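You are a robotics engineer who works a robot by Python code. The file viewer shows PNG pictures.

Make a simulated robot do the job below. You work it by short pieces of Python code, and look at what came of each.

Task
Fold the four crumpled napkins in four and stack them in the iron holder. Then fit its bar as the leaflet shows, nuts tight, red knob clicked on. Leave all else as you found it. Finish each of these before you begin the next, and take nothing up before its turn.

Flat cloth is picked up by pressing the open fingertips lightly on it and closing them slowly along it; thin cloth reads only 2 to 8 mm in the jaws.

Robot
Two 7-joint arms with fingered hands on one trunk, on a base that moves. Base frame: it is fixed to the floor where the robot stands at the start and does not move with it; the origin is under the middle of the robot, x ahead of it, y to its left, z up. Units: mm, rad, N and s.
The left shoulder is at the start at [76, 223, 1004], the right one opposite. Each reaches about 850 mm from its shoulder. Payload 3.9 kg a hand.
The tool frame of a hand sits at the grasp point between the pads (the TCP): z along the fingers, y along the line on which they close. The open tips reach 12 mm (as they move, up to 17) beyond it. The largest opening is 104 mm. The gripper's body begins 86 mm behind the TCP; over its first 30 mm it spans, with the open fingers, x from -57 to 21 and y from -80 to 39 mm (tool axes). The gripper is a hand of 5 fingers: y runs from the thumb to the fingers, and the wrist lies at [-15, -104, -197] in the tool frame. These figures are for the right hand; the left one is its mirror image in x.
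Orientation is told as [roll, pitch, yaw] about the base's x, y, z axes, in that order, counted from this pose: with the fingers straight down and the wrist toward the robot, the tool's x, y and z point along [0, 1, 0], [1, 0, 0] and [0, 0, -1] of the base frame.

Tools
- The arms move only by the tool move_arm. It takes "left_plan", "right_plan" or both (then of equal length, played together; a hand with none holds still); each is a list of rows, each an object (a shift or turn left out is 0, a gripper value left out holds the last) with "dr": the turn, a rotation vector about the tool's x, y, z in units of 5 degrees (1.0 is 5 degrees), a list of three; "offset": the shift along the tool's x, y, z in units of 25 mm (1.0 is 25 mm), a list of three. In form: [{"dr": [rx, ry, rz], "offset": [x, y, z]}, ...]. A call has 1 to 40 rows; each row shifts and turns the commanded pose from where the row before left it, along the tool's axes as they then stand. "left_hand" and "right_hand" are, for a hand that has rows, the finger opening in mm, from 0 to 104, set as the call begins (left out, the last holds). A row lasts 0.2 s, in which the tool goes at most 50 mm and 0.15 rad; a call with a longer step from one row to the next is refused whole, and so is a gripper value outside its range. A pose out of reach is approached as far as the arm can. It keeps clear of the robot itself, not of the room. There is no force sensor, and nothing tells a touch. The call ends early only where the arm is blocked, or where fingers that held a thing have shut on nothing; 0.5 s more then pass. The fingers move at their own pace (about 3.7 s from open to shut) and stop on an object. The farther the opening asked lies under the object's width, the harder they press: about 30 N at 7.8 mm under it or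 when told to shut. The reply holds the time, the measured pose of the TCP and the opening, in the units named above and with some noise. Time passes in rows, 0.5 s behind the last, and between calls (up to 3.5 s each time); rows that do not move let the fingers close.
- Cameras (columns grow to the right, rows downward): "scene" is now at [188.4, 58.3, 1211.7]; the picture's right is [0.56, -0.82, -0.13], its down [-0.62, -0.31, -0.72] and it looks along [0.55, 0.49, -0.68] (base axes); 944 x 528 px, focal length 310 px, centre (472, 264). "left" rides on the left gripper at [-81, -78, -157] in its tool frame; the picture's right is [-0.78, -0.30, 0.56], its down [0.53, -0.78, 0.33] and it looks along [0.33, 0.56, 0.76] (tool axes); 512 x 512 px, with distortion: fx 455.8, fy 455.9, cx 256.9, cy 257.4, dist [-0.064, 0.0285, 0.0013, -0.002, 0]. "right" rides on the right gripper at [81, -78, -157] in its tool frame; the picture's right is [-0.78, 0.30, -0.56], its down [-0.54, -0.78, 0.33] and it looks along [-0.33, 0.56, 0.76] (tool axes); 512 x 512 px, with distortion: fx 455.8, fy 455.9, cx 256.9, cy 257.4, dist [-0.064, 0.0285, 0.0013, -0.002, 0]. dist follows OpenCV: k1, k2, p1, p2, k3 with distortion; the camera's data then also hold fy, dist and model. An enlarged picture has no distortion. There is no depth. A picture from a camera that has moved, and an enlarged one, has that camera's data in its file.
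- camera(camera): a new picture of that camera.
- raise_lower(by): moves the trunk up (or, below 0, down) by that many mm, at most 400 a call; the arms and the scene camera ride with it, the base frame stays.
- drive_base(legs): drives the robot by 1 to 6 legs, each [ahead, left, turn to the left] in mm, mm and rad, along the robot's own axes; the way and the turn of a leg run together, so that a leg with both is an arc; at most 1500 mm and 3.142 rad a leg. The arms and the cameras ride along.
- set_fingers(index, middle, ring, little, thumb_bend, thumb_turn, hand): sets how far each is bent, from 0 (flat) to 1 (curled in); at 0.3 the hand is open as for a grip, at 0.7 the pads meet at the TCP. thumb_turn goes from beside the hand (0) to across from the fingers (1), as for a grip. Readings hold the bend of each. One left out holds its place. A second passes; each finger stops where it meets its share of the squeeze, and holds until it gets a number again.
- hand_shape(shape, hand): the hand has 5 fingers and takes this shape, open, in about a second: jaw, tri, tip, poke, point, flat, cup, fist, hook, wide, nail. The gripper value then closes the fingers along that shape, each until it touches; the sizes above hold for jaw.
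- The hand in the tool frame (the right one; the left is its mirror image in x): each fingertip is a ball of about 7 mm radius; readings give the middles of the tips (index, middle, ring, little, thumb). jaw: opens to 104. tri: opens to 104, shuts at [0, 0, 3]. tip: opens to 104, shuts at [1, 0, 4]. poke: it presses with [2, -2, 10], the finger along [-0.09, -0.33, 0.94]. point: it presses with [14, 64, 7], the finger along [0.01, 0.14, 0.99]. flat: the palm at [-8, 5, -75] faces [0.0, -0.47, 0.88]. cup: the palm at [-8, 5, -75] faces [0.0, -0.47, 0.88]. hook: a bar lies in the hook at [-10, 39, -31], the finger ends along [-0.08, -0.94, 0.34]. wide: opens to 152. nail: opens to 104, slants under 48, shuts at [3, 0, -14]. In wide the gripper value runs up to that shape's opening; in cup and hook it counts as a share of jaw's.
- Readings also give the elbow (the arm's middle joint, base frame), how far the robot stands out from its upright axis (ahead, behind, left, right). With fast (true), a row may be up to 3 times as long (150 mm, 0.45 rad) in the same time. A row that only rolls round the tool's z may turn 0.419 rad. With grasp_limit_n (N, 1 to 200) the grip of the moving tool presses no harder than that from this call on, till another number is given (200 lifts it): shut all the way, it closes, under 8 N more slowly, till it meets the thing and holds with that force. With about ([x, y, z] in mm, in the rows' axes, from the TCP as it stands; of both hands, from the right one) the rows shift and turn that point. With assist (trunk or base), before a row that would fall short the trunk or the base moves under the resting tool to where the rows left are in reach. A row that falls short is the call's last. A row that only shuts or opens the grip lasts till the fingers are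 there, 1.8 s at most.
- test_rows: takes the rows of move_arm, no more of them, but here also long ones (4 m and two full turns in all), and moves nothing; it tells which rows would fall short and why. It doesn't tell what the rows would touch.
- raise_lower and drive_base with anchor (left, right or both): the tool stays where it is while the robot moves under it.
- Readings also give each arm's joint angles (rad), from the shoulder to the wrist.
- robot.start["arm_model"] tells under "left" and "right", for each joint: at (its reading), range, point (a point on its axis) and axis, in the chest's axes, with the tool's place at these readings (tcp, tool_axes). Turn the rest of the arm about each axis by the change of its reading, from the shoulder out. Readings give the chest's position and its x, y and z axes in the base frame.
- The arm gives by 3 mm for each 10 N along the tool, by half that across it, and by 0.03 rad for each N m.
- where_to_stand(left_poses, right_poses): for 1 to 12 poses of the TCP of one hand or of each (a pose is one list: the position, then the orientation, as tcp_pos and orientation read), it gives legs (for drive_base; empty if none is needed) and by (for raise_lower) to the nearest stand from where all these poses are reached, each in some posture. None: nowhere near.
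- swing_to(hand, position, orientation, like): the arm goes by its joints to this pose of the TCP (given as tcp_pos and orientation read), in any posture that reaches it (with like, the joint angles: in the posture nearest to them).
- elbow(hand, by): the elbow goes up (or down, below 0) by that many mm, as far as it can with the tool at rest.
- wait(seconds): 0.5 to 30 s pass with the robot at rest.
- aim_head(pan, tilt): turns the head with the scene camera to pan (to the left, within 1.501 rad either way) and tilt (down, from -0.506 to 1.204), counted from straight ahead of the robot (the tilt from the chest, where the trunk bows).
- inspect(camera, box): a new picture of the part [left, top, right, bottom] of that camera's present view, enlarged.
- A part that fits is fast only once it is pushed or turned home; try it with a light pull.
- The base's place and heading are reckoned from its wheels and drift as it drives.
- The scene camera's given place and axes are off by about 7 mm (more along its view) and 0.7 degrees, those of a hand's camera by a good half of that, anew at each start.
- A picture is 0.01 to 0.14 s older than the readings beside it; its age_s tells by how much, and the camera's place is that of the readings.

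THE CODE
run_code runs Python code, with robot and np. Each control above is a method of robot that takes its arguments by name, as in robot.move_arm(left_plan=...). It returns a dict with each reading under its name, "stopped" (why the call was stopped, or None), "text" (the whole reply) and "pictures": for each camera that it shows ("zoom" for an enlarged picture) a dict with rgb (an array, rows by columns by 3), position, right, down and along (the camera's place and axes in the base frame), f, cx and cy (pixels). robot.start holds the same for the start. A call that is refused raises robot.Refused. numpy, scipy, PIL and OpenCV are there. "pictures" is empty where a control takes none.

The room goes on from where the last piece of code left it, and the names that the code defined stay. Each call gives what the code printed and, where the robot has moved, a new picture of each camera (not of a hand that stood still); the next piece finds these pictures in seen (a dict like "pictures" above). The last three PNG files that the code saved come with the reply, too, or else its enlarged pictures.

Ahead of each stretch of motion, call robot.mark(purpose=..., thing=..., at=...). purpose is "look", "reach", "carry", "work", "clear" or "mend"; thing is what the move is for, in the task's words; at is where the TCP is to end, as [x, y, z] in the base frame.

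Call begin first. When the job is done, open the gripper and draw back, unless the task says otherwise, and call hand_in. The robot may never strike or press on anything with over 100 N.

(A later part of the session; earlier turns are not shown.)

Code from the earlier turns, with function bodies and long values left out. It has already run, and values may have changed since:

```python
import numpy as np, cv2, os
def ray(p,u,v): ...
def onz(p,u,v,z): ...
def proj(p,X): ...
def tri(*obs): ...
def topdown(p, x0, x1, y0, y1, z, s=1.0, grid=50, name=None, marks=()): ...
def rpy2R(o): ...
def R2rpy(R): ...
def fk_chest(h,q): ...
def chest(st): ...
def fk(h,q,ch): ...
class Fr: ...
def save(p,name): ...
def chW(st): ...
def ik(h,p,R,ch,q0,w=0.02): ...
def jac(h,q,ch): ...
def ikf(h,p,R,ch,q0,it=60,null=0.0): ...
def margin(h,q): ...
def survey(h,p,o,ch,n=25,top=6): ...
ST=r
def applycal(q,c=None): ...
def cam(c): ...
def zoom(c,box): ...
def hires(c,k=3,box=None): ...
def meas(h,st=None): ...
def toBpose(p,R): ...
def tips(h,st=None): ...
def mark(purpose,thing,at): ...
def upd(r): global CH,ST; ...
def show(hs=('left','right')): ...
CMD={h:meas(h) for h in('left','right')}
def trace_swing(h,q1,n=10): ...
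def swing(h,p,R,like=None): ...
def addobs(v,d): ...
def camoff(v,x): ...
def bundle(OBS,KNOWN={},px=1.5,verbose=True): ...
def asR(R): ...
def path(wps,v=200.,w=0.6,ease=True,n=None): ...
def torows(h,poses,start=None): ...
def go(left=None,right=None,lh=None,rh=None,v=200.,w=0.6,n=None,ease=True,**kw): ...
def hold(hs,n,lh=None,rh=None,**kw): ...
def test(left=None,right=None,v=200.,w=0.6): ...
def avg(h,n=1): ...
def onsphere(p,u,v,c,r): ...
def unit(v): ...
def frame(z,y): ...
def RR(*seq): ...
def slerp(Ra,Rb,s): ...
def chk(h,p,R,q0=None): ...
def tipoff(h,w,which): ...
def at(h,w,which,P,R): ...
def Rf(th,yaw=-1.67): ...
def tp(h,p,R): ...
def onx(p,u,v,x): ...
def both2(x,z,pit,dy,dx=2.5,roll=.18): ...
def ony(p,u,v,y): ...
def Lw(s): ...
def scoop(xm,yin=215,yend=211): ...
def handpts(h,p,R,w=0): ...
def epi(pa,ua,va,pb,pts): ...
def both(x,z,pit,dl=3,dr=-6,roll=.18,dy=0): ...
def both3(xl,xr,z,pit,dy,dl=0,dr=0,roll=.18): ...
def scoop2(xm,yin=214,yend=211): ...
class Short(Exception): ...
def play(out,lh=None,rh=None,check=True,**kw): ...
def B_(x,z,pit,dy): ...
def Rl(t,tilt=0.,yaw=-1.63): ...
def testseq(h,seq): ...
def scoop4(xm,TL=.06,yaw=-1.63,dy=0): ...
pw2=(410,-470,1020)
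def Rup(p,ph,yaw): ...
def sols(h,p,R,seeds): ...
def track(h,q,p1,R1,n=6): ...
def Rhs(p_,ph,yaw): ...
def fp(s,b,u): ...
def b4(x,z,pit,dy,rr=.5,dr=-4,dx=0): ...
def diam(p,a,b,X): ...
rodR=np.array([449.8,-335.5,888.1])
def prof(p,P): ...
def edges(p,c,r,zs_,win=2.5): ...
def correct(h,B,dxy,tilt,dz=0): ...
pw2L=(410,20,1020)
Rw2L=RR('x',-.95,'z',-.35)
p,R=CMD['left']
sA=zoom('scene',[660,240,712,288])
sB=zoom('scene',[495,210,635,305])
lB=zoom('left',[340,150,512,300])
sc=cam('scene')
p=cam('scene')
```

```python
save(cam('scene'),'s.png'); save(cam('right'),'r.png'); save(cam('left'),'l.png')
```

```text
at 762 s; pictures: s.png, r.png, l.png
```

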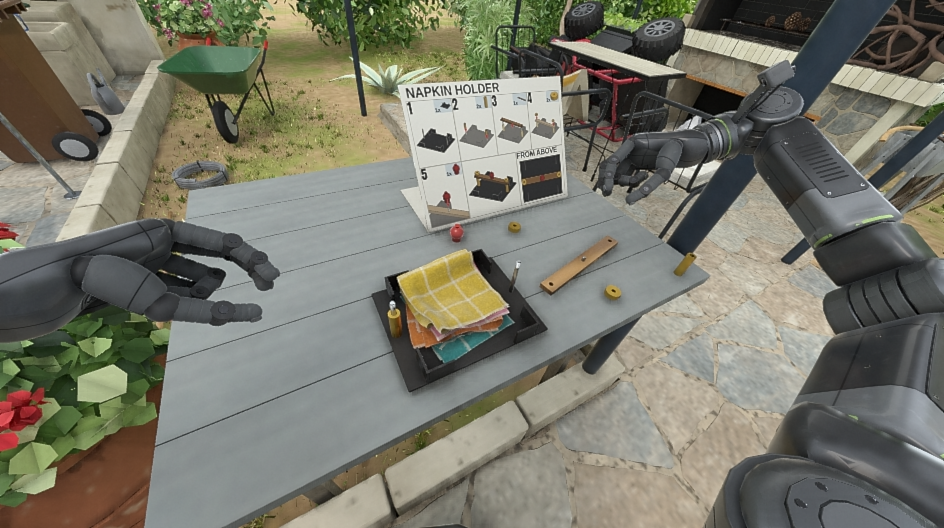

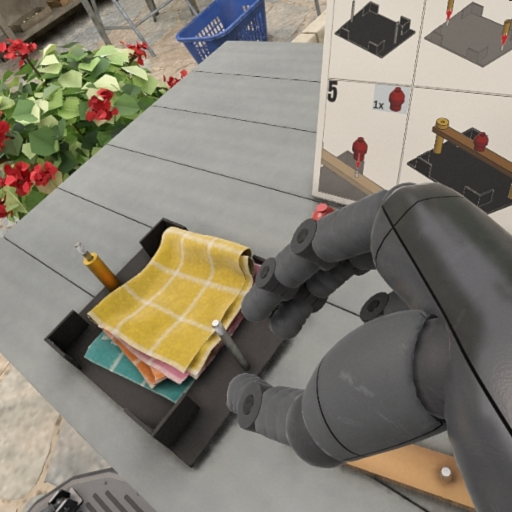

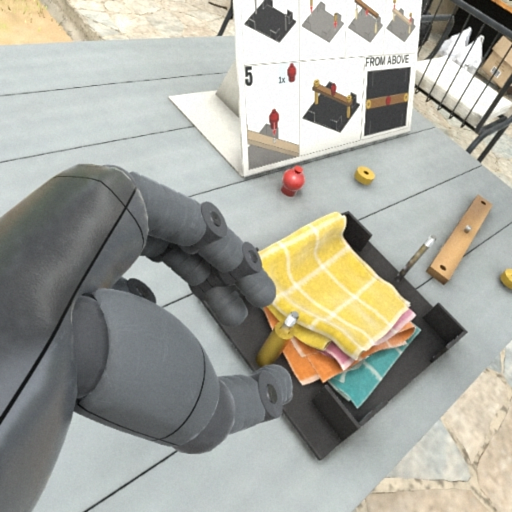

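```python
z1=zoom('scene',[395,70,575,235]); save(z1,'a.png')
z2=zoom('scene',[655,235,715,290]); save(z2,'b.png')
print(proj(z2,[[346,-715.5,855.3],[346,-715.5,800]]), z2['rgb'].shape)
S2=np.array([346.,-715.6])
for yaw in (-.3,0,.3,.6):
    R=RR('z',yaw); q=chk('right',[*S2,846.5],R); print(handpts('right',np.array([*S2,846.5]),R,34))
    q=chk('right',[rodR[0],rodR[1],941],R); q=chk('right',[rodR[0],rodR[1],855],R)
```

```text
[[540.904 196.465]
 [401.346 370.666]] (528, 944, 3)
right [ 346. -716.  846.] [ 1.4   1.88 -1.37  1.4   1.83 -0.83 -0.24] e 0.0 0.000 m 0.68 elb [ -17. -544. 1074.] wr [ 242. -699. 1044.]
{'backI': array([ 389., -707.,  932.]), 'backI2': array([ 389., -707.,  962.]), 'backL': array([ 366., -782.,  932.]), 'pipI': array([ 399., -714.,  892.]), 'pipM': array([ 389., -747.,  892.]), 'dipI': array([ 388., -712.,  862.]), 'ring': array([ 375., -761.,  902.]), 'little': array([ 363., -778.,  906.]), 'thumb': array([ 293., -699.,  906.]), 'thenar': array([ 284., -681.,  946.]), 'cam': array([ 295., -615., 1004.]), 'wrist': array([ 242., -699., 1044.])}
right [ 450. -336.  941.] [ 1.63  1.31 -1.08  2.23  1.17 -1.63  1.12] e 0.0 0.000 m 0.29 elb [ 161. -538. 1040.] wr [ 346. -319. 1138.]
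right [ 450. -336.  855.] [ 1.21  1.34 -0.95  2.28  0.94 -1.48  1.18] e 0.0 0.000 m 0.23 elb [ 144. -541. 1006.] wr [ 346. -319. 1052.]
right [ 346. -716.  846.] [ 1.56  1.82 -1.45  1.24  2.03 -1.   -0.71] e 0.0 0.000 m 0.75 elb [  -0. -548. 1056.] wr [ 242. -731. 1044.]
{'backI': array([ 385., -695.,  932.]), 'backI2': array([ 385., -695.,  962.]), 'backL': array([ 385., -773.,  932.]), 'pipI': array([ 396., -699.,  892.]), 'pipM': array([ 396., -733.,  892.]), 'dipI': array([ 385., -700.,  862.]), 'ring': array([ 387., -751.,  902.]), 'little': array([ 381., -771.,  906.]), 'thumb': array([ 291., -716.,  906.]), 'thenar': array([ 276., -701.,  946.]), 'cam': array([ 268., -635., 1004.]), 'wrist': array([ 242., -731., 1044.])}
right [ 450. -336.  941.] [ 1.47  1.38 -0.92  2.19  1.29 -1.45  0.77] e 0.0 0.000 m 0.33 elb [ 138. -544. 1033.] wr [ 345. -350. 1138.]
right [ 450. -336.  855.] [ 1.15  1.43 -0.9   2.24  1.09 -1.23  0.84] e 0.0 0.000 m 0.27 elb [ 118. -548. 1018.] wr [ 345. -350. 1052.]
right [ 346. -716.  846.] [ 1.51  1.72 -1.4   1.03  2.2  -1.21 -1.11] e 0.0 0.000 m 0.67 elb [  31. -553. 1053.] wr [ 251. -761. 1044.]
{'backI': array([ 377., -684.,  932.]), 'backI2': array([ 377., -684.,  962.]), 'backL': array([ 400., -759.,  932.]), 'pipI': array([ 389., -685.,  892.]), 'pipM': array([ 399., -717.,  892.]), 'dipI': array([ 379., -689.,  862.]), 'ring': array([ 396., -737.,  902.]), 'little': array([ 396., -758.,  906.]), 'thumb': array([ 293., -732.,  906.]), 'thenar': array([ 275., -722.,  946.]), 'cam': array([ 248., -661., 1004.]), 'wrist': array([ 251., -761., 1044.])}
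right [ 450. -336.  941.] [ 1.43  1.42 -0.89  2.11  1.48 -1.31  0.39] e 0.0 0.000 m 0.40 elb [ 124. -548. 1035.] wr [ 354. -381. 1138.]
right [ 450. -336.  855.] [ 1.17  1.48 -0.93  2.16  1.31 -1.05  0.42] e 0.0 0.000 m 0.35 elb [ 105. -551. 1027.] wr [ 354. -381. 1052.]
right [ 346. -716.  846.] [ 1.2   1.59 -1.03  0.77  2.22 -1.47 -1.45] e 0.0 0.000 m 0.54 elb [  75. -554. 1045.] wr [ 268. -787. 1044.]
{'backI': array([ 366., -676.,  932.]), 'backI2': array([ 366., -676.,  962.]), 'backL': array([ 410., -741.,  932.]), 'pipI': array([ 378., -673.,  892.]), 'pipM': array([ 397., -701.,  892.]), 'dipI': array([ 369., -680.,  862.]), 'ring': array([ 400., -721.,  902.]), 'little': array([ 406., -741.,  906.]), 'thumb': array([ 300., -747.,  906.]), 'thenar': array([ 280., -743.,  946.]), 'cam': array([ 236., -693., 1004.]), 'wrist': array([ 269., -787., 1044.])}
right [ 450. -336.  941.] [ 1.43  1.42 -0.9   2.01  1.69 -1.27 -0.01] e 0.0 0.000 m 0.51 elb [ 125. -547. 1034.] wr [ 372. -407. 1138.]
right [ 450. -336.  855.] [ 1.2   1.47 -0.96  2.05  1.58 -1.01 -0.04] e 0.0 0.000 m 0.46 elb [ 106. -550. 1027.] wr [ 372. -407. 1052.]
at 762 s; pictures: a.png, b.png
```

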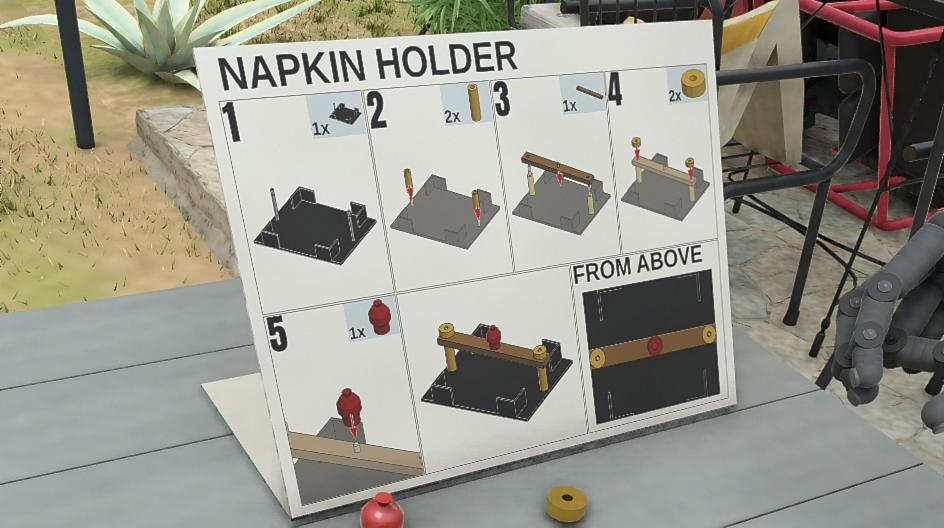

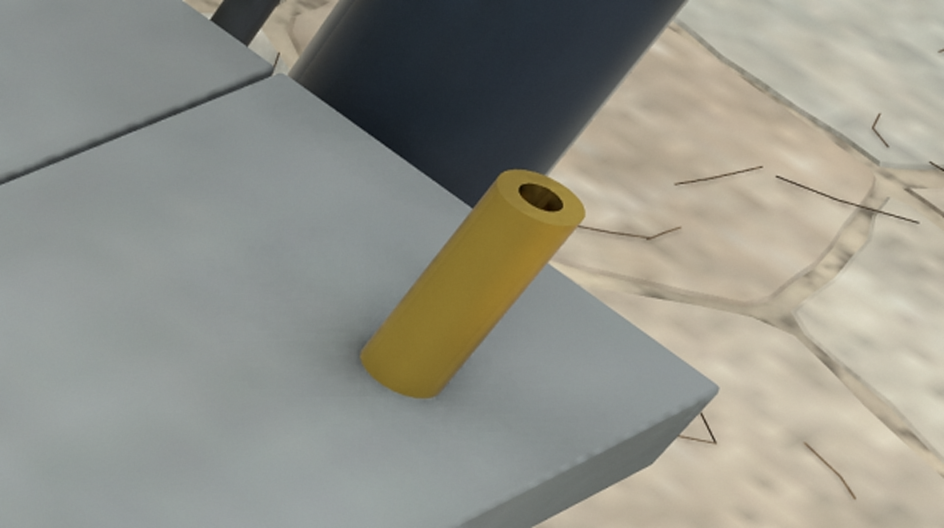

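```python
Rs2=RR('z',.55)
S2=onz(z2,540.5,197,855.3)[:2]; print(S2)
pg=np.array([*S2,846.5])-Rs2@np.array([0,.8,0])
print(track('right',np.array(ST['right_joint angles']),pg+[0,0,40],Rs2))
mark('reach','sleeve',pg)
go(right=[(pg+[8,40,110],slerp(CMD['right'][1],Rs2,.8)),(pg+[0,0,32],Rs2)],rh=36,v=[220,130],w=.7)
show(['right'])
pr=cam('right'); uv=proj(pr,[*S2,845]); print(uv)
zr=zoom('right',[uv[0]-70,uv[1]-70,uv[0]+70,uv[1]+70]); save(zr,'a.png'); print(proj(zr,[[*S2,855.3],[*S2,800]]))
zs=zoom('scene',[640,215,740,290]); save(zs,'b.png')
```

```text
[ 345.923 -715.24 ]
(0.23, array([ 1.19,  1.61, -0.88,  0.81,  2.12, -1.53, -1.33]), array([  68., -554., 1052.]), array([ 264., -783., 1084.]))
right p [ 346.7 -714.1  878.7] rpy [ 0.009 -0.002  0.551] err [1.4 1.5 0.2] [0.009 0.003 0.001] w 35.6 q [ 1.34  1.6  -1.04  0.79  2.13 -1.52 -1.34] elb [  71. -550. 1051.]
[220.965 364.46 ]
[[296.62  242.668]
 [110.371 302.171]]
at 765 s; pictures: scene, right, a.png, b.png
```

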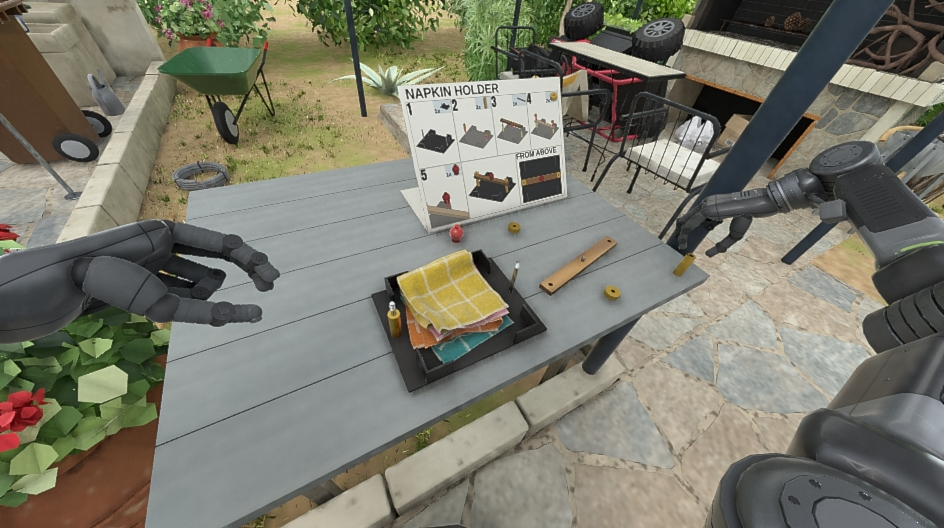

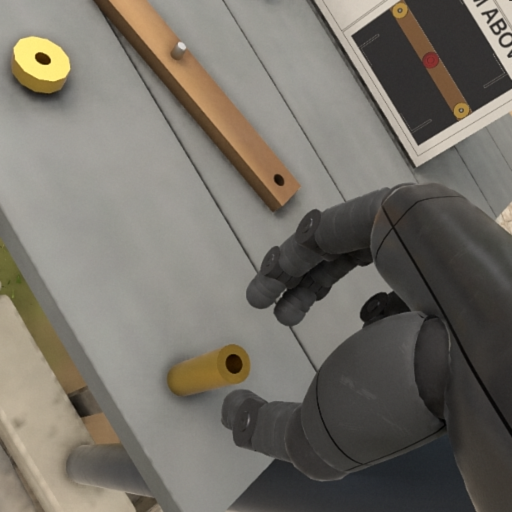

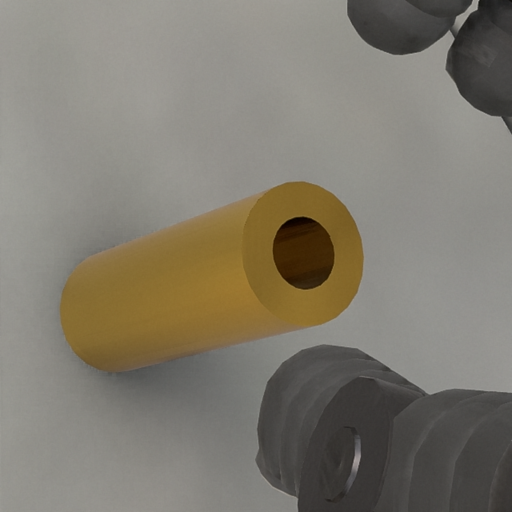

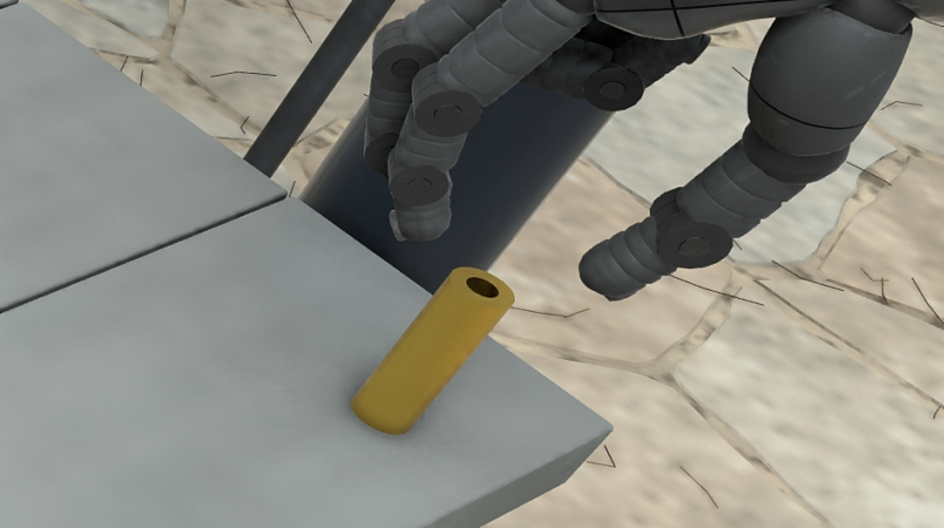

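```python
X,res=tri((zr,303,253),(zs,482.5,288)); print(X,res); print(onz(zr,303,253,855.3),onz(zs,482.5,288,855.3))
p,R=meas('right'); print(R.T@(X-p), R.T@(onz(zr,303,253,855.3)-p))
rB1=zoom('right',[140,10,320,220]); save(rB1,'a.png')
rN1=zoom('right',[0,20,90,110]); save(rN1,'b.png')
```

```text
[ 346.358 -716.935  854.242] [0.2, 0.2]
[ 345.967 -716.776  855.3  ] [ 345.631 -714.985  855.3  ]
[-2.438 -1.777 24.434] [-2.088 -2.024 23.378]
at 765 s; pictures: a.png, b.png
```

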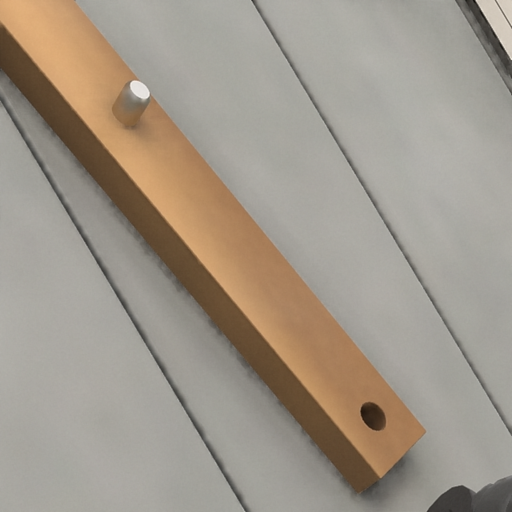

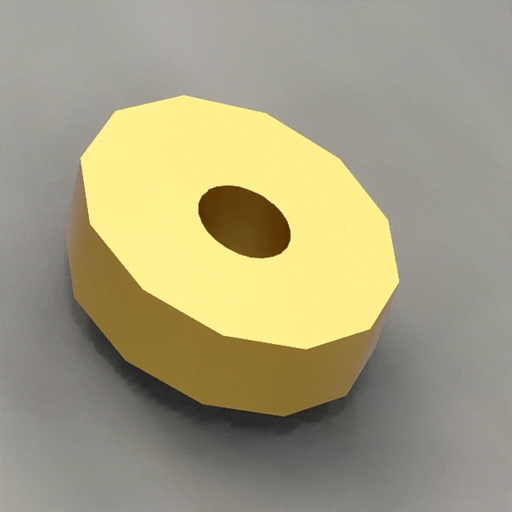

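```python
S2=np.array([346.1,-716.8])
pg=np.array([*S2,846.5])-Rs2@np.array([0,.8,0])-[1.3,1.3,0]
go(right=[(pg+[0,0,16],Rs2),(pg,Rs2)],v=70)
show(['right']); print(tips('right'))
pr=cam('right'); uv=proj(pr,[*S2,845])
zr=zoom('right',[uv[0]-70,uv[1]-70,uv[0]+70,uv[1]+70]); save(zr,'a.png'); print(proj(zr,[[*S2,855.3],[*S2,800]]))
p,R=meas('right'); print(R.T@(np.array([*S2,843])-p))
zs=zoom('scene',[640,215,740,290]); save(zs,'b.png')
```

```text
right p [ 345.3 -717.2  846.7] rpy [-0.002  0.002  0.551] err [1.2 1.3 0.2] [-0.003  0.001  0.001] w 35.6 q [ 1.26  1.61 -1.13  0.79  2.24 -1.43 -1.41] elb [  69. -550. 1050.]
[[ 362.137 -697.507  842.035]
 [ 370.75  -710.758  842.465]
 [ 352.531 -742.     902.864]
 [ 357.317 -751.488  907.987]
 [ 323.405 -730.929  843.052]]
[[305.5   239.18 ]
 [ 69.116 313.974]]
[-0.043  0.934  3.698]
at 766 s; pictures: scene, right, a.png, b.png
```

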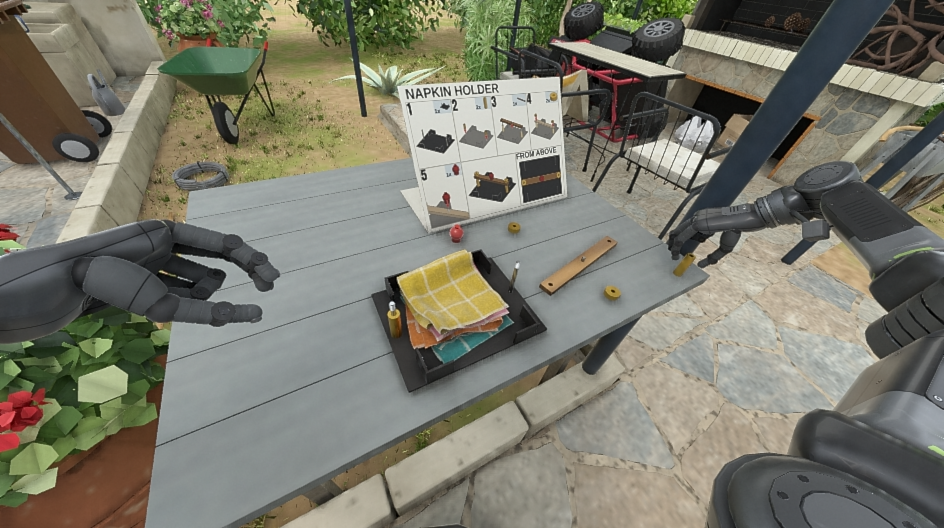

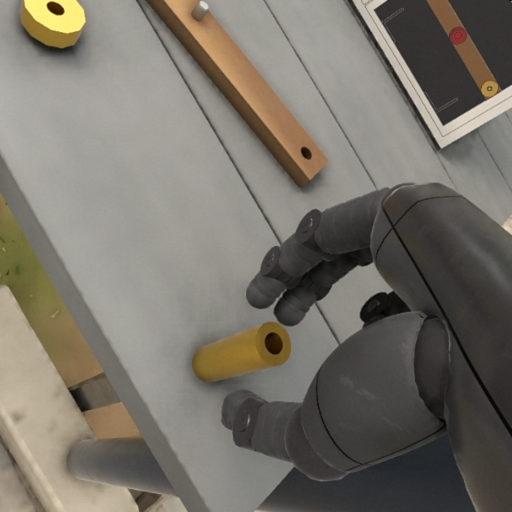

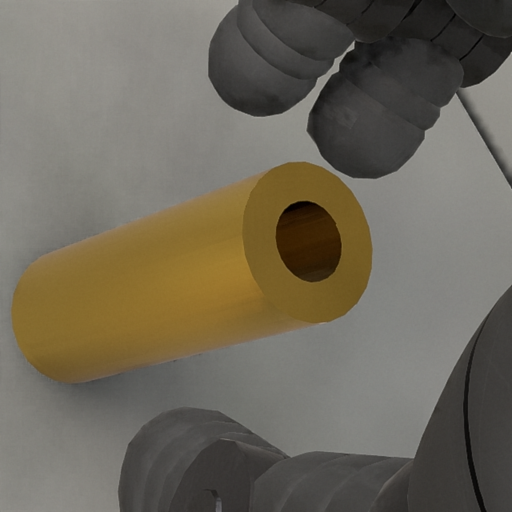

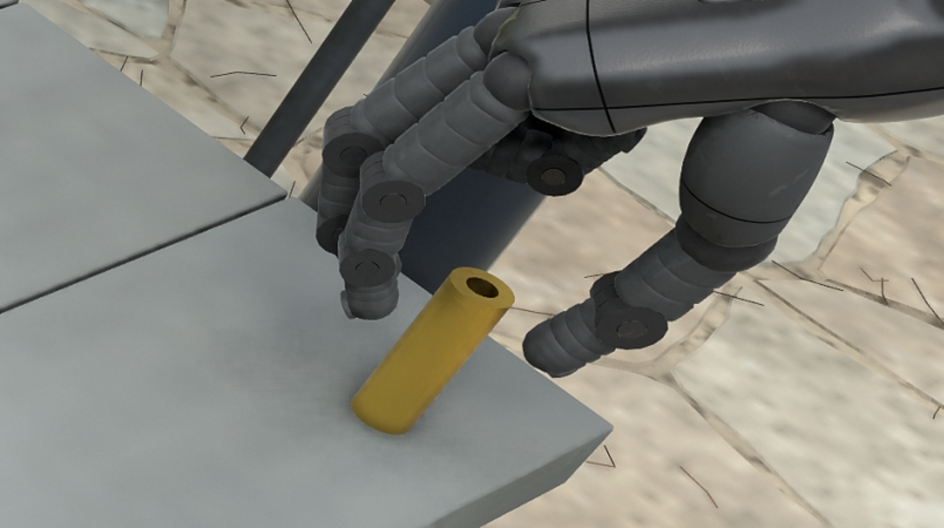

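```python
hold(['right'],8,rh=0,grasp_limit_n=15)
show(['right']); print(tips('right'))
zr2=zoom('right',[uv[0]-70,uv[1]-70,uv[0]+70,uv[1]+70]); save(zr2,'a.png')
zs2=zoom('scene',[640,215,740,290]); save(zs2,'b.png')
```

```text
right p [ 345.4 -717.6  846.9] rpy [-0.002  0.     0.551] err [1.3 0.9 0.4] [-0.002 -0.001  0.001] w 9.0 q [ 1.27  1.6  -1.13  0.79  2.24 -1.43 -1.41] elb [  69. -550. 1050.]
[[ 351.264 -703.197  843.182]
 [ 358.302 -719.999  842.918]
 [ 354.96  -741.491  912.351]
 [ 358.971 -751.457  916.872]
 [ 334.792 -725.289  843.602]]
at 769 s; pictures: scene, right, a.png, b.png
```

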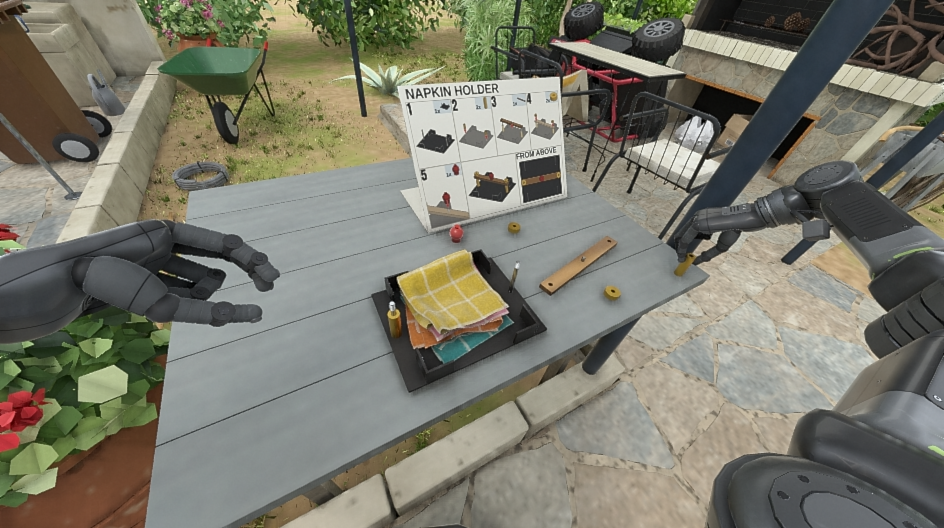

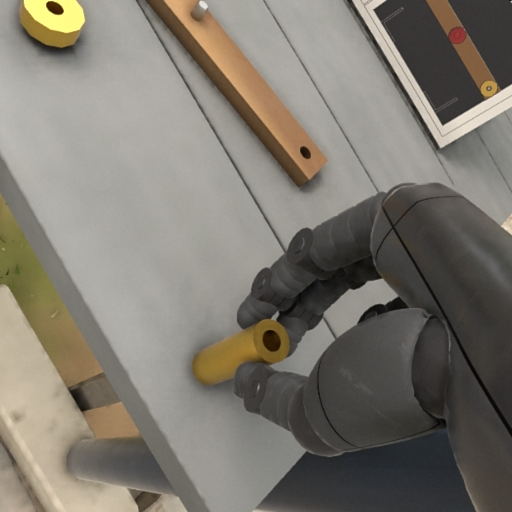

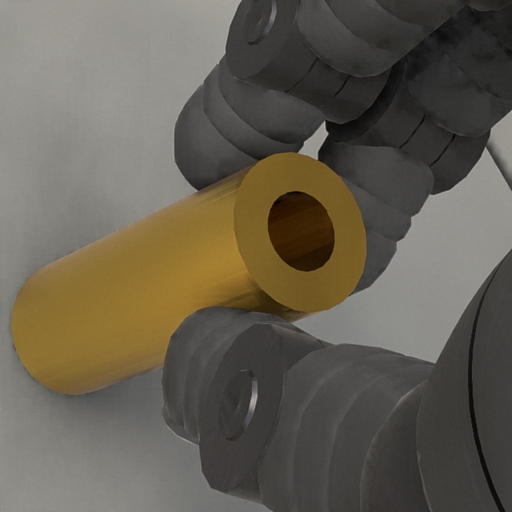

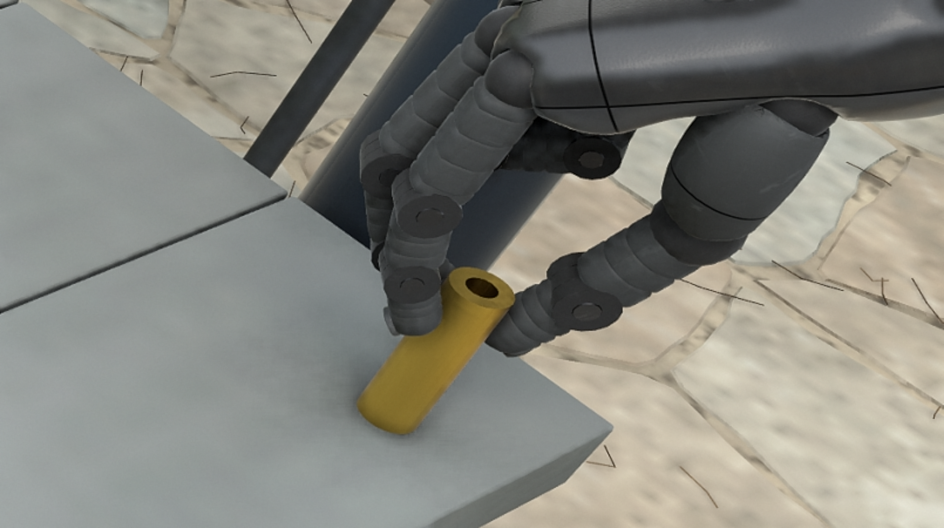

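```python
pa=np.array([rodR[0],rodR[1],941.5])-[1.3,1.0,0]
mark('carry','sleeve',[rodR[0],rodR[1],855.5])
go(right=[(pg+[0,2,35],Rs2),((375,-600,935),Rs2),((440,-375,957),Rs2),(pa,Rs2)],v=[110,230,230,110])
show(['right'])
def views(c3,hs=('scene','left','right'),half=(22,40,70)):
    out={}
    for c,hw in zip(hs,half):
        pc=cam(c); u,v=proj(pc,c3)
        if c=='scene': out[c]=zoom(c,[u-hw*1.79*1.3,v-hw*1.3,u+hw*1.79*1.3,v+hw*1.3])
        else: out[c]=zoom(c,[max(0,u-hw),max(0,v-hw),min(512,u+hw),min(512,v+hw)])
    return out
V=views([rodR[0],rodR[1],905],half=(22,50,75))
for c,n in zip(V,'abc'): save(V[c],n+'.png')
```

```text
right p [ 449.4 -334.7  942.5] rpy [0.007 0.003 0.551] err [0.9 1.8 1. ] [0.004 0.006 0.001] w 8.6 q [ 1.49  1.44 -0.96  2.02  1.68 -1.26  0.04] elb [ 121. -545. 1039.]
at 773 s; pictures: scene, right, a.png, b.png, c.png
```

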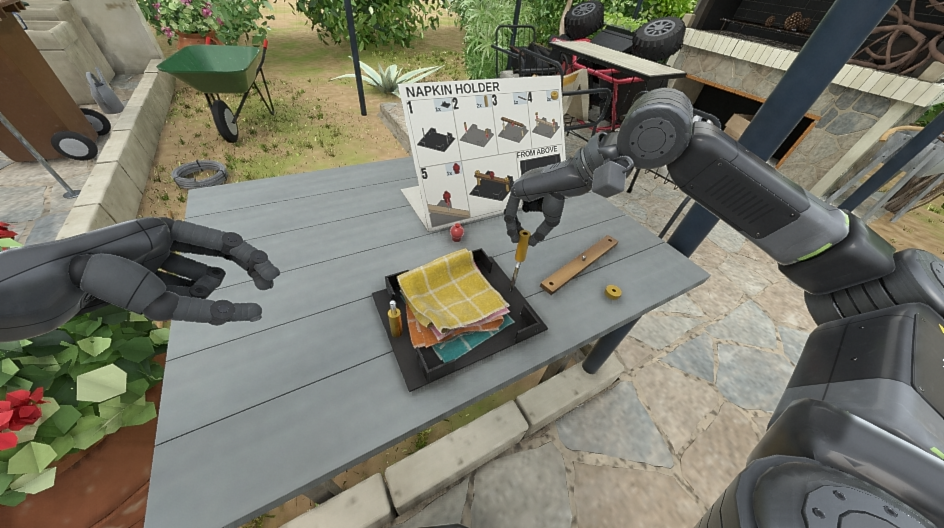

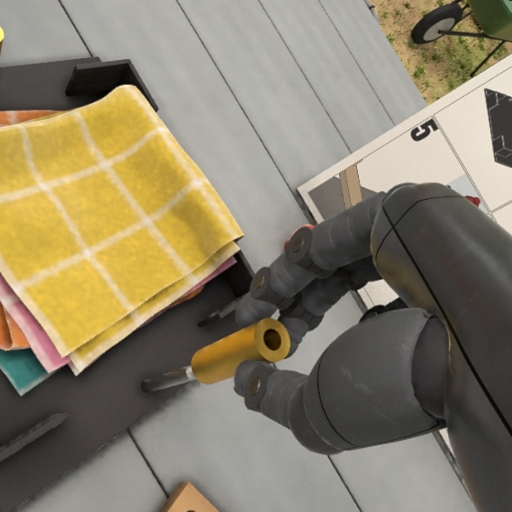

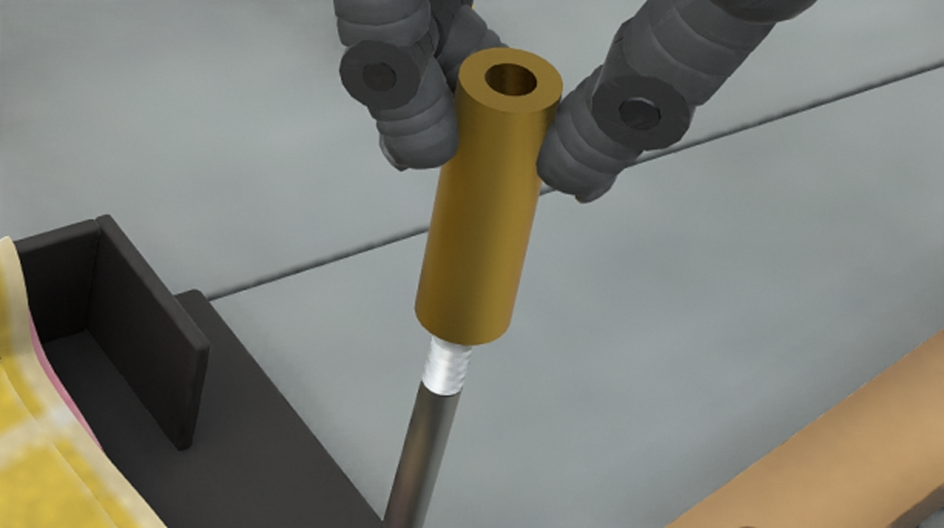

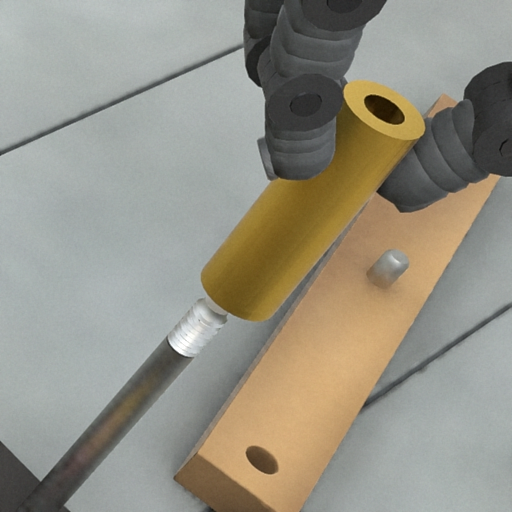

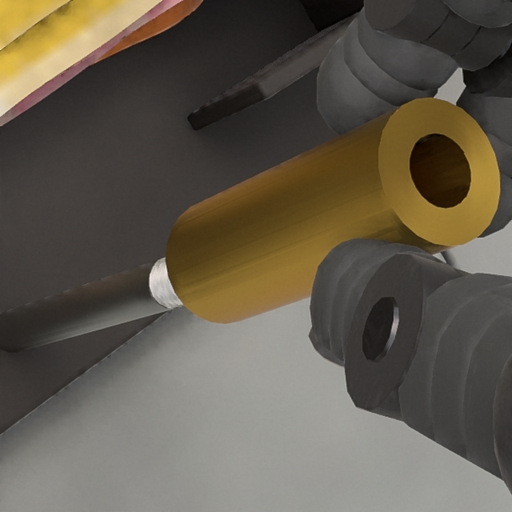

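```python
for c in V:
    u,a=edges(V[c],rodR,4,[850,860,866,870,878,881],win=2.2); u,b=edges(V[c],rodR,9,[899,903,908,914,920,926],win=4.5)
    print(c,u.round(2)); print(a.T); print(b.T)
T_,res=tri((V['scene'],511,79),(V['left'],384,109.5),(V['right'],440,171)); print(T_,res)
```

```text
scene [0.7  0.71 0.  ]
[[850.   860.   866.   870.   878.   881.  ]
 [  0.24   0.24   0.22   0.22   0.32   0.1 ]
 [  8.     8.     7.96   7.96   7.6    7.16]]
[[899.   903.   908.   914.   920.   926.  ]
 [  0.22   0.38   0.6    0.9    1.16   1.64]
 [ 18.08  18.08  18.04  18.08  18.04  18.6 ]]
left [0.98 0.19 0.  ]
[[850.   860.   866.   870.   878.   881.  ]
 [ -0.48  -0.46  -0.44  -0.42  -0.94  -0.36]
 [  7.84   7.88   7.84   7.8    6.68   7.92]]
[[899.   903.   908.   914.   920.   926.  ]
 [ -1.74  -1.56  -1.34  -1.12  -0.86   0.32]
 [ 18.24  18.2   18.24  18.2   18.24  20.04]]
right [0.29 0.96 0.  ]
[[850.   860.   866.   870.   878.   881.  ]
 [ -0.3   -0.32  -0.4   -1.2   -0.32  -1.44]
 [  8.12   8.08   7.92   6.32   7.44   8.88]]
[[899.   903.   908.   914.   920.   926.  ]
 [  0.76   0.94   1.14   1.4    0.38  -0.94]
 [ 18.36  18.32  18.32  18.28  20.72  23.84]]
[ 449.789 -332.433  951.495] [0.9, 0.4, 0.7]
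at 773 s; pictures: none, as the robot has not moved
```

```python
def align(V,c,rp,rz,pz,zf,rr=4,winp=3.5,verbose=True):
    U=[];O=[];S=[]
    for k in V:
        u,a=edges(V[k],c,rr,rz,win=2.0); u,b=edges(V[k],c,rp,pz,win=winp)
        ga=np.abs(a[:,2]-2*rr)<.35; gb=np.abs(b[:,2]-2*rp)<.55
        if ga.sum()<1 or gb.sum()<2: print(k,'unusable',a.T,b.T); continue
        ro=np.median(a[ga,1]); s,o=np.polyfit(b[gb,0]-zf,b[gb,1],1)
        if verbose: print(k,u.round(2),'rod',round(ro,2),'part',round(o,2),'slope',round(s,3),ga.sum(),gb.sum())
        U.append(u[:2]);O.append(o-ro);S.append(s)
    U=np.array(U); d=np.linalg.lstsq(U,O,rcond=None)[0]; t=np.linalg.lstsq(U,S,rcond=None)[0]
    print('offset',d.round(2),'res',(U@d-O).round(2),'tilt',t.round(3)); return d,t
d,t=align(V,rodR,9,[850,855,860,866],[899,903,908,911,914],896)
Bp=np.array([rodR[0]+d[0],rodR[1]+d[1],896])
pn,Rn=correct('right',Bp,-d,t,-3.5)
go(right=[(pn,Rn)],n=3)
show(['right'])
V=views([rodR[0],rodR[1],900],half=(22,50,75))
d,t=align(V,rodR,9,[850,855,860,866],[896,900,905,908,911],892.5,winp=2.5)
for c,n in zip(V,'abc'): save(V[c],n+'.png')
```

```text
scene [0.7  0.71 0.  ] rod 0.24 part 0.08 slope 0.043 4 5
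left [0.98 0.19 0.  ] rod -0.47 part -1.86 slope 0.042 4 5
right [0.29 0.96 0.  ] rod -0.32 part 0.64 slope 0.042 4 5
offset [-1.71  1.49] res [ 0.02 -0.01 -0.02] tilt [0.035 0.031]
right p [ 449.4 -338.   939.4] rpy [ 0.011 -0.044  0.551] err [0.8 1.4 1.4] [0.001 0.003 0.001] w 8.6 q [ 1.46  1.48 -0.96  2.04  1.7  -1.18  0.01] elb [ 106. -547. 1042.]
scene [0.7  0.71 0.  ] rod 0.3 part -0.75 slope 0.0 4 5
left [0.98 0.19 0.  ] rod -0.44 part -0.88 slope 0.0 4 5
right [0.21 0.98 0.  ] rod -0.44 part -1.64 slope 0.012 3 5
offset [-0.24 -1.19] res [ 0.03 -0.02 -0.02] tilt [-0.004  0.011]
at 774 s; pictures: scene, right, a.png, b.png, c.png
```

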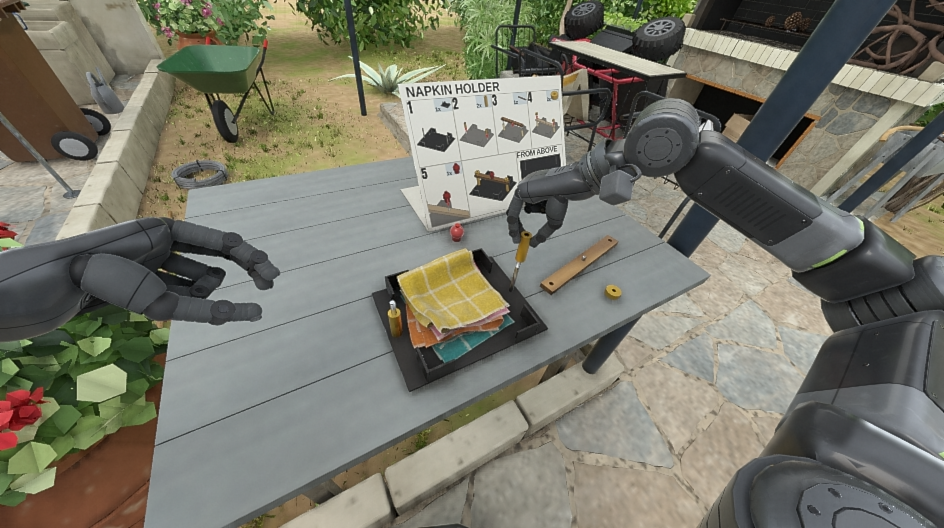

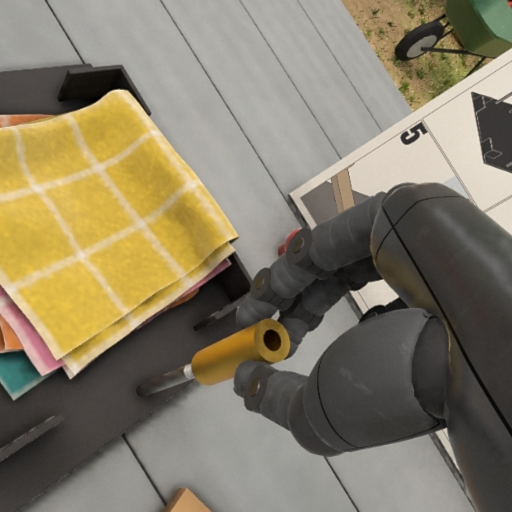

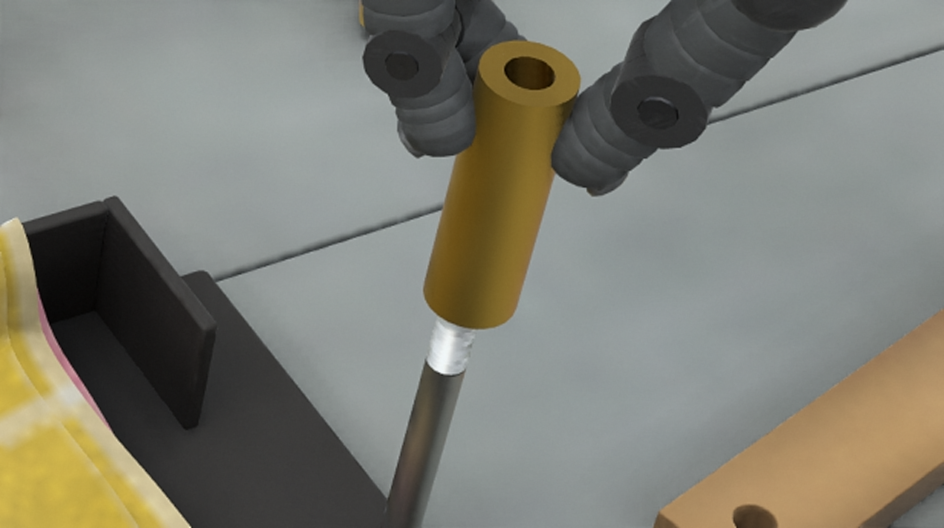

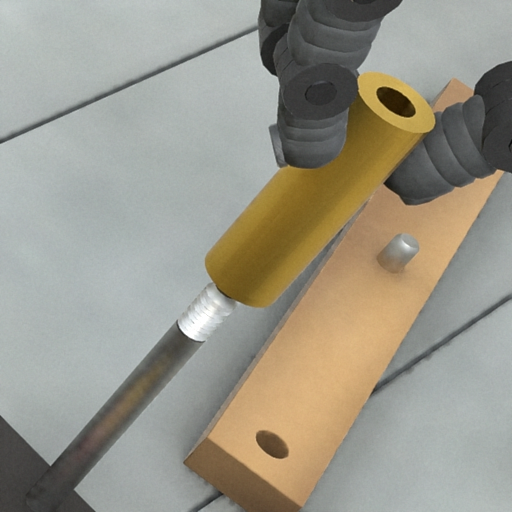

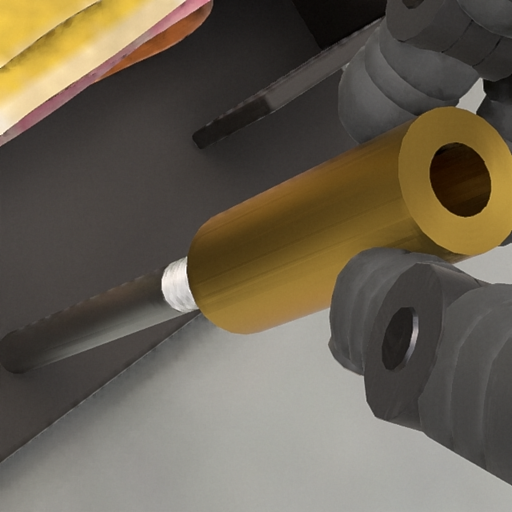

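```python
p0,R0=CMD['right']; p1=p0+[.2,1.05,-1.5]
play({'right':[(p1,R0),(p1+[0,0,-1],R0)]+[(p1+[0,0,-z],R0) for z in (3,5.5,8,11,14)]})
show(['right'])
V=views([rodR[0],rodR[1],890],half=(22,50,75))
d,t=align(V,rodR,9,[840,845,850,855],[881,885,890,893,896],877,winp=2.5)
for c,n in zip(V,'abc'): save(V[c],n+'.png')
```

```text
Traceback (most recent call last):
  File "code347", line 3, in <module>
    play({'right':[(p1,R0),(p1+[0,0,-1],R0)]+[(p1+[0,0,-z],R0) for z in (3,5.5,8,11,14)]})
    ~~~~^^^^^^^^^^^^^^^^^^^^^^^^^^^^^^^^^^^^^^^^^^^^^^^^^^^^^^^^^^^^^^^^^^^^^^^^^^^^^^^^^^
  File "code190", line 20, in play
    raise Short(r['text'][:700])
Short: time_s: 775.6
left_tcp_pos: [455.9, 802.5, 1019.2]
left_orientation: [-0.949, -0.005, -0.171]
left_width: 24.1
left_shape: tri
left_bend: [0.61, 0.61, 0.95, 0.96, 0.61, 1.0]
left_fingertips: [[-8.6, 18.9, 3.7], [7.8, 18.4, 4.2], [24.4, -7.3, -54.6], [36.1, -7.5, -62.3], [0.4, -21.2, 3.1]]
left_joint angles: [1.637, 0.974, -1.148, 2.218, 1.621, -0.784, 1.269]
left_elbow: [225.0, 1231.0, 1030.0]
right_tcp_pos: [561.3, 457.5, 923.8]
right_orientation: [0.011, -0.042, 0.733]
right_width: 9.0
right_shape: tri
right_bend: [0.66, 0.7, 1.0, 1.0, 0.66, 1.0]
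right_fingertips: [[9.0, 12.3, 4.8], [-8.8, 7.6, 3.6], [-25.4, -4.5, -66.5], [-36.1, -6.2, -69.9], [-0.1, -13.5, 2.2]]
right_joint angles: [1.424
at 776 s; pictures: scene, right
```

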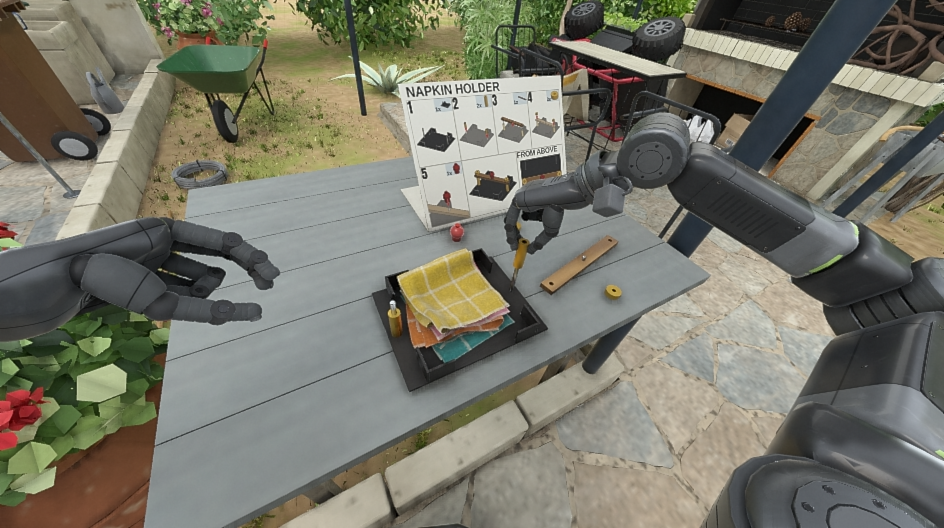

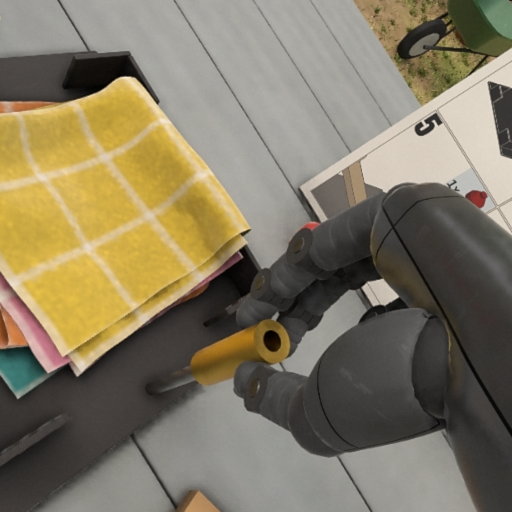

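```python
print(ST.get('stopped')); print(ST['text'][700:] if 'text' in ST else ST.keys())
print(CMD['right'][0], p1+[0,0,-14])
V=views([rodR[0],rodR[1],890],half=(22,50,75))
d,t=align(V,rodR,9,[840,845,850,855],[881,885,890,893,896],877,winp=2.5)
for c,n in zip(V,'abc'): save(V[c],n+'.png')
```

```text
None
, 1.494, -0.979, 2.046, 1.677, -1.131, 0.007]
right_elbow: [258.0, 188.0, 1041.0]
right joints allow a turn about the tool's z of: [2.793, -2.967]
trunk travel left (down, up): [-169.0, 222.0]
robot x, y, heading: [57.3, 707.6, 0.182]
stands out: [500.0, 430.0, 550.0, 620.0]
chest position: [79.3, 711.6, 1050.1]
chest axes: [[0.968, 0.1777, -0.1771], [-0.1804, 0.9836, 0.0009], [0.1744, 0.0311, 0.9842]]
head pan, tilt: [-0.499, 0.618]
[ 450.408 -337.192  923.8  ] [ 448.797 -338.401  922.475]
scene [0.7  0.71 0.  ] rod 0.29 part 0.42 slope -0.001 4 5
left [0.98 0.19 0.  ] rod -0.39 part 0.15 slope -0.007 4 5
right [0.22 0.98 0.  ] rod -0.48 part -0.49 slope 0.005 2 5
offset [ 0.53 -0.2 ] res [ 0.1  -0.06 -0.06] tilt [-0.009  0.007]
at 776 s; pictures: a.png, b.png, c.png
```

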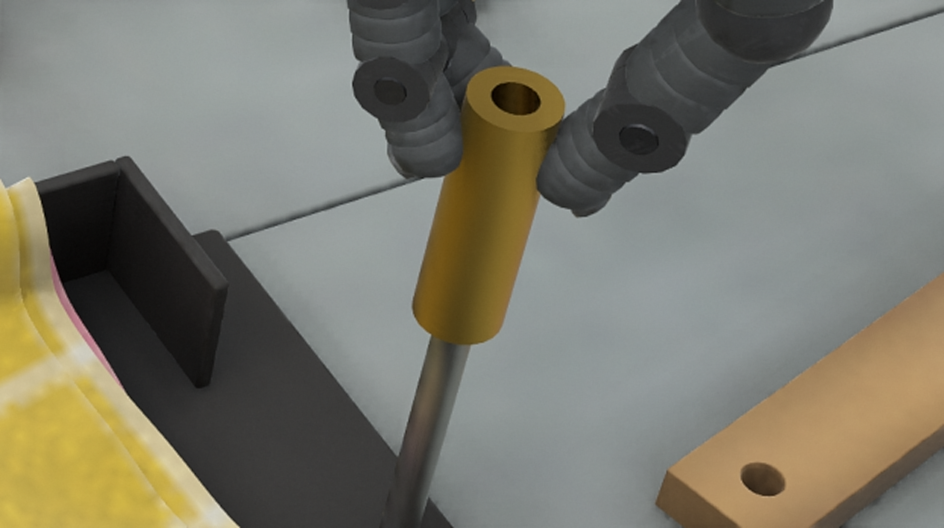

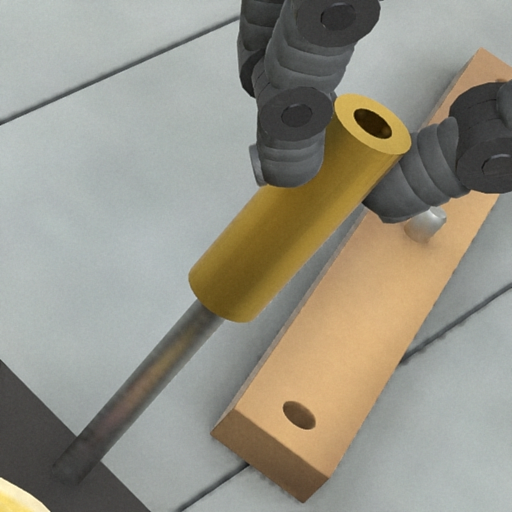

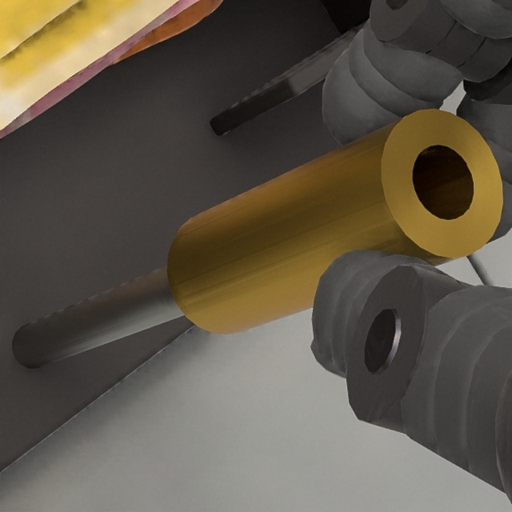

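```python
import types
used=set()
for k,v in list(globals().items()):
    if isinstance(v,types.FunctionType) and v.__globals__ is globals():
        def names(co):
            s=set(co.co_names)
            for c in co.co_consts:
                if isinstance(c,types.CodeType): s|=names(c)
            return s
        used|={n for n in names(v.__code__) if n in globals() and not callable(globals()[n]) and not isinstance(globals()[n],types.ModuleType)}
print(sorted(used))
```

```text
['A0', 'AM', 'CAL', 'CH', 'CMD', 'F', 'NAP', 'OBS', 'R', 'R0', 'RL0', 'Rsc', 'SIZE', 'ST', 'T', 'eb', 'es', 'n', 'pL0', 'pi', 'ps', 'rng', 'robot', 'x', 'yl', 'yr']
at 776 s; pictures: none, as the robot has not moved
```

```python
R0=np.array([[0.,1,0],[1,0,0],[0,0,-1]])
CMD['right']=(p1+[0,0,-14],Rn); show(['right'])
pc,Rc=CMD['right']
go(right=[(pc+[-.3,.1,-30],Rc),(np.array([pc[0]-.4,pc[1]+.1,855.0]),Rc)],v=[55,55])
show(['right'])
V=views([rodR[0],rodR[1],845],half=(22,50,75))
for c,nm in zip(V,'abc'): save(V[c],nm+'.png')
```

```text
right p [ 450.4 -337.2  923.8] rpy [ 0.011 -0.042  0.551] err [1.6 1.2 1.3] [-0.     0.005  0.001] w 9.0 q [ 1.42  1.49 -0.98  2.05  1.68 -1.13  0.01] elb [ 103. -547. 1041.]
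right p [ 449.8 -337.4  856.3] rpy [ 0.011 -0.042  0.551] err [1.4 0.9 1.3] [-0.     0.005  0.001] w 9.0 q [ 1.28  1.53 -1.07  2.08  1.59 -0.92 -0.01] elb [  92. -548. 1038.]
at 778 s; pictures: scene, right, a.png, b.png, c.png
```

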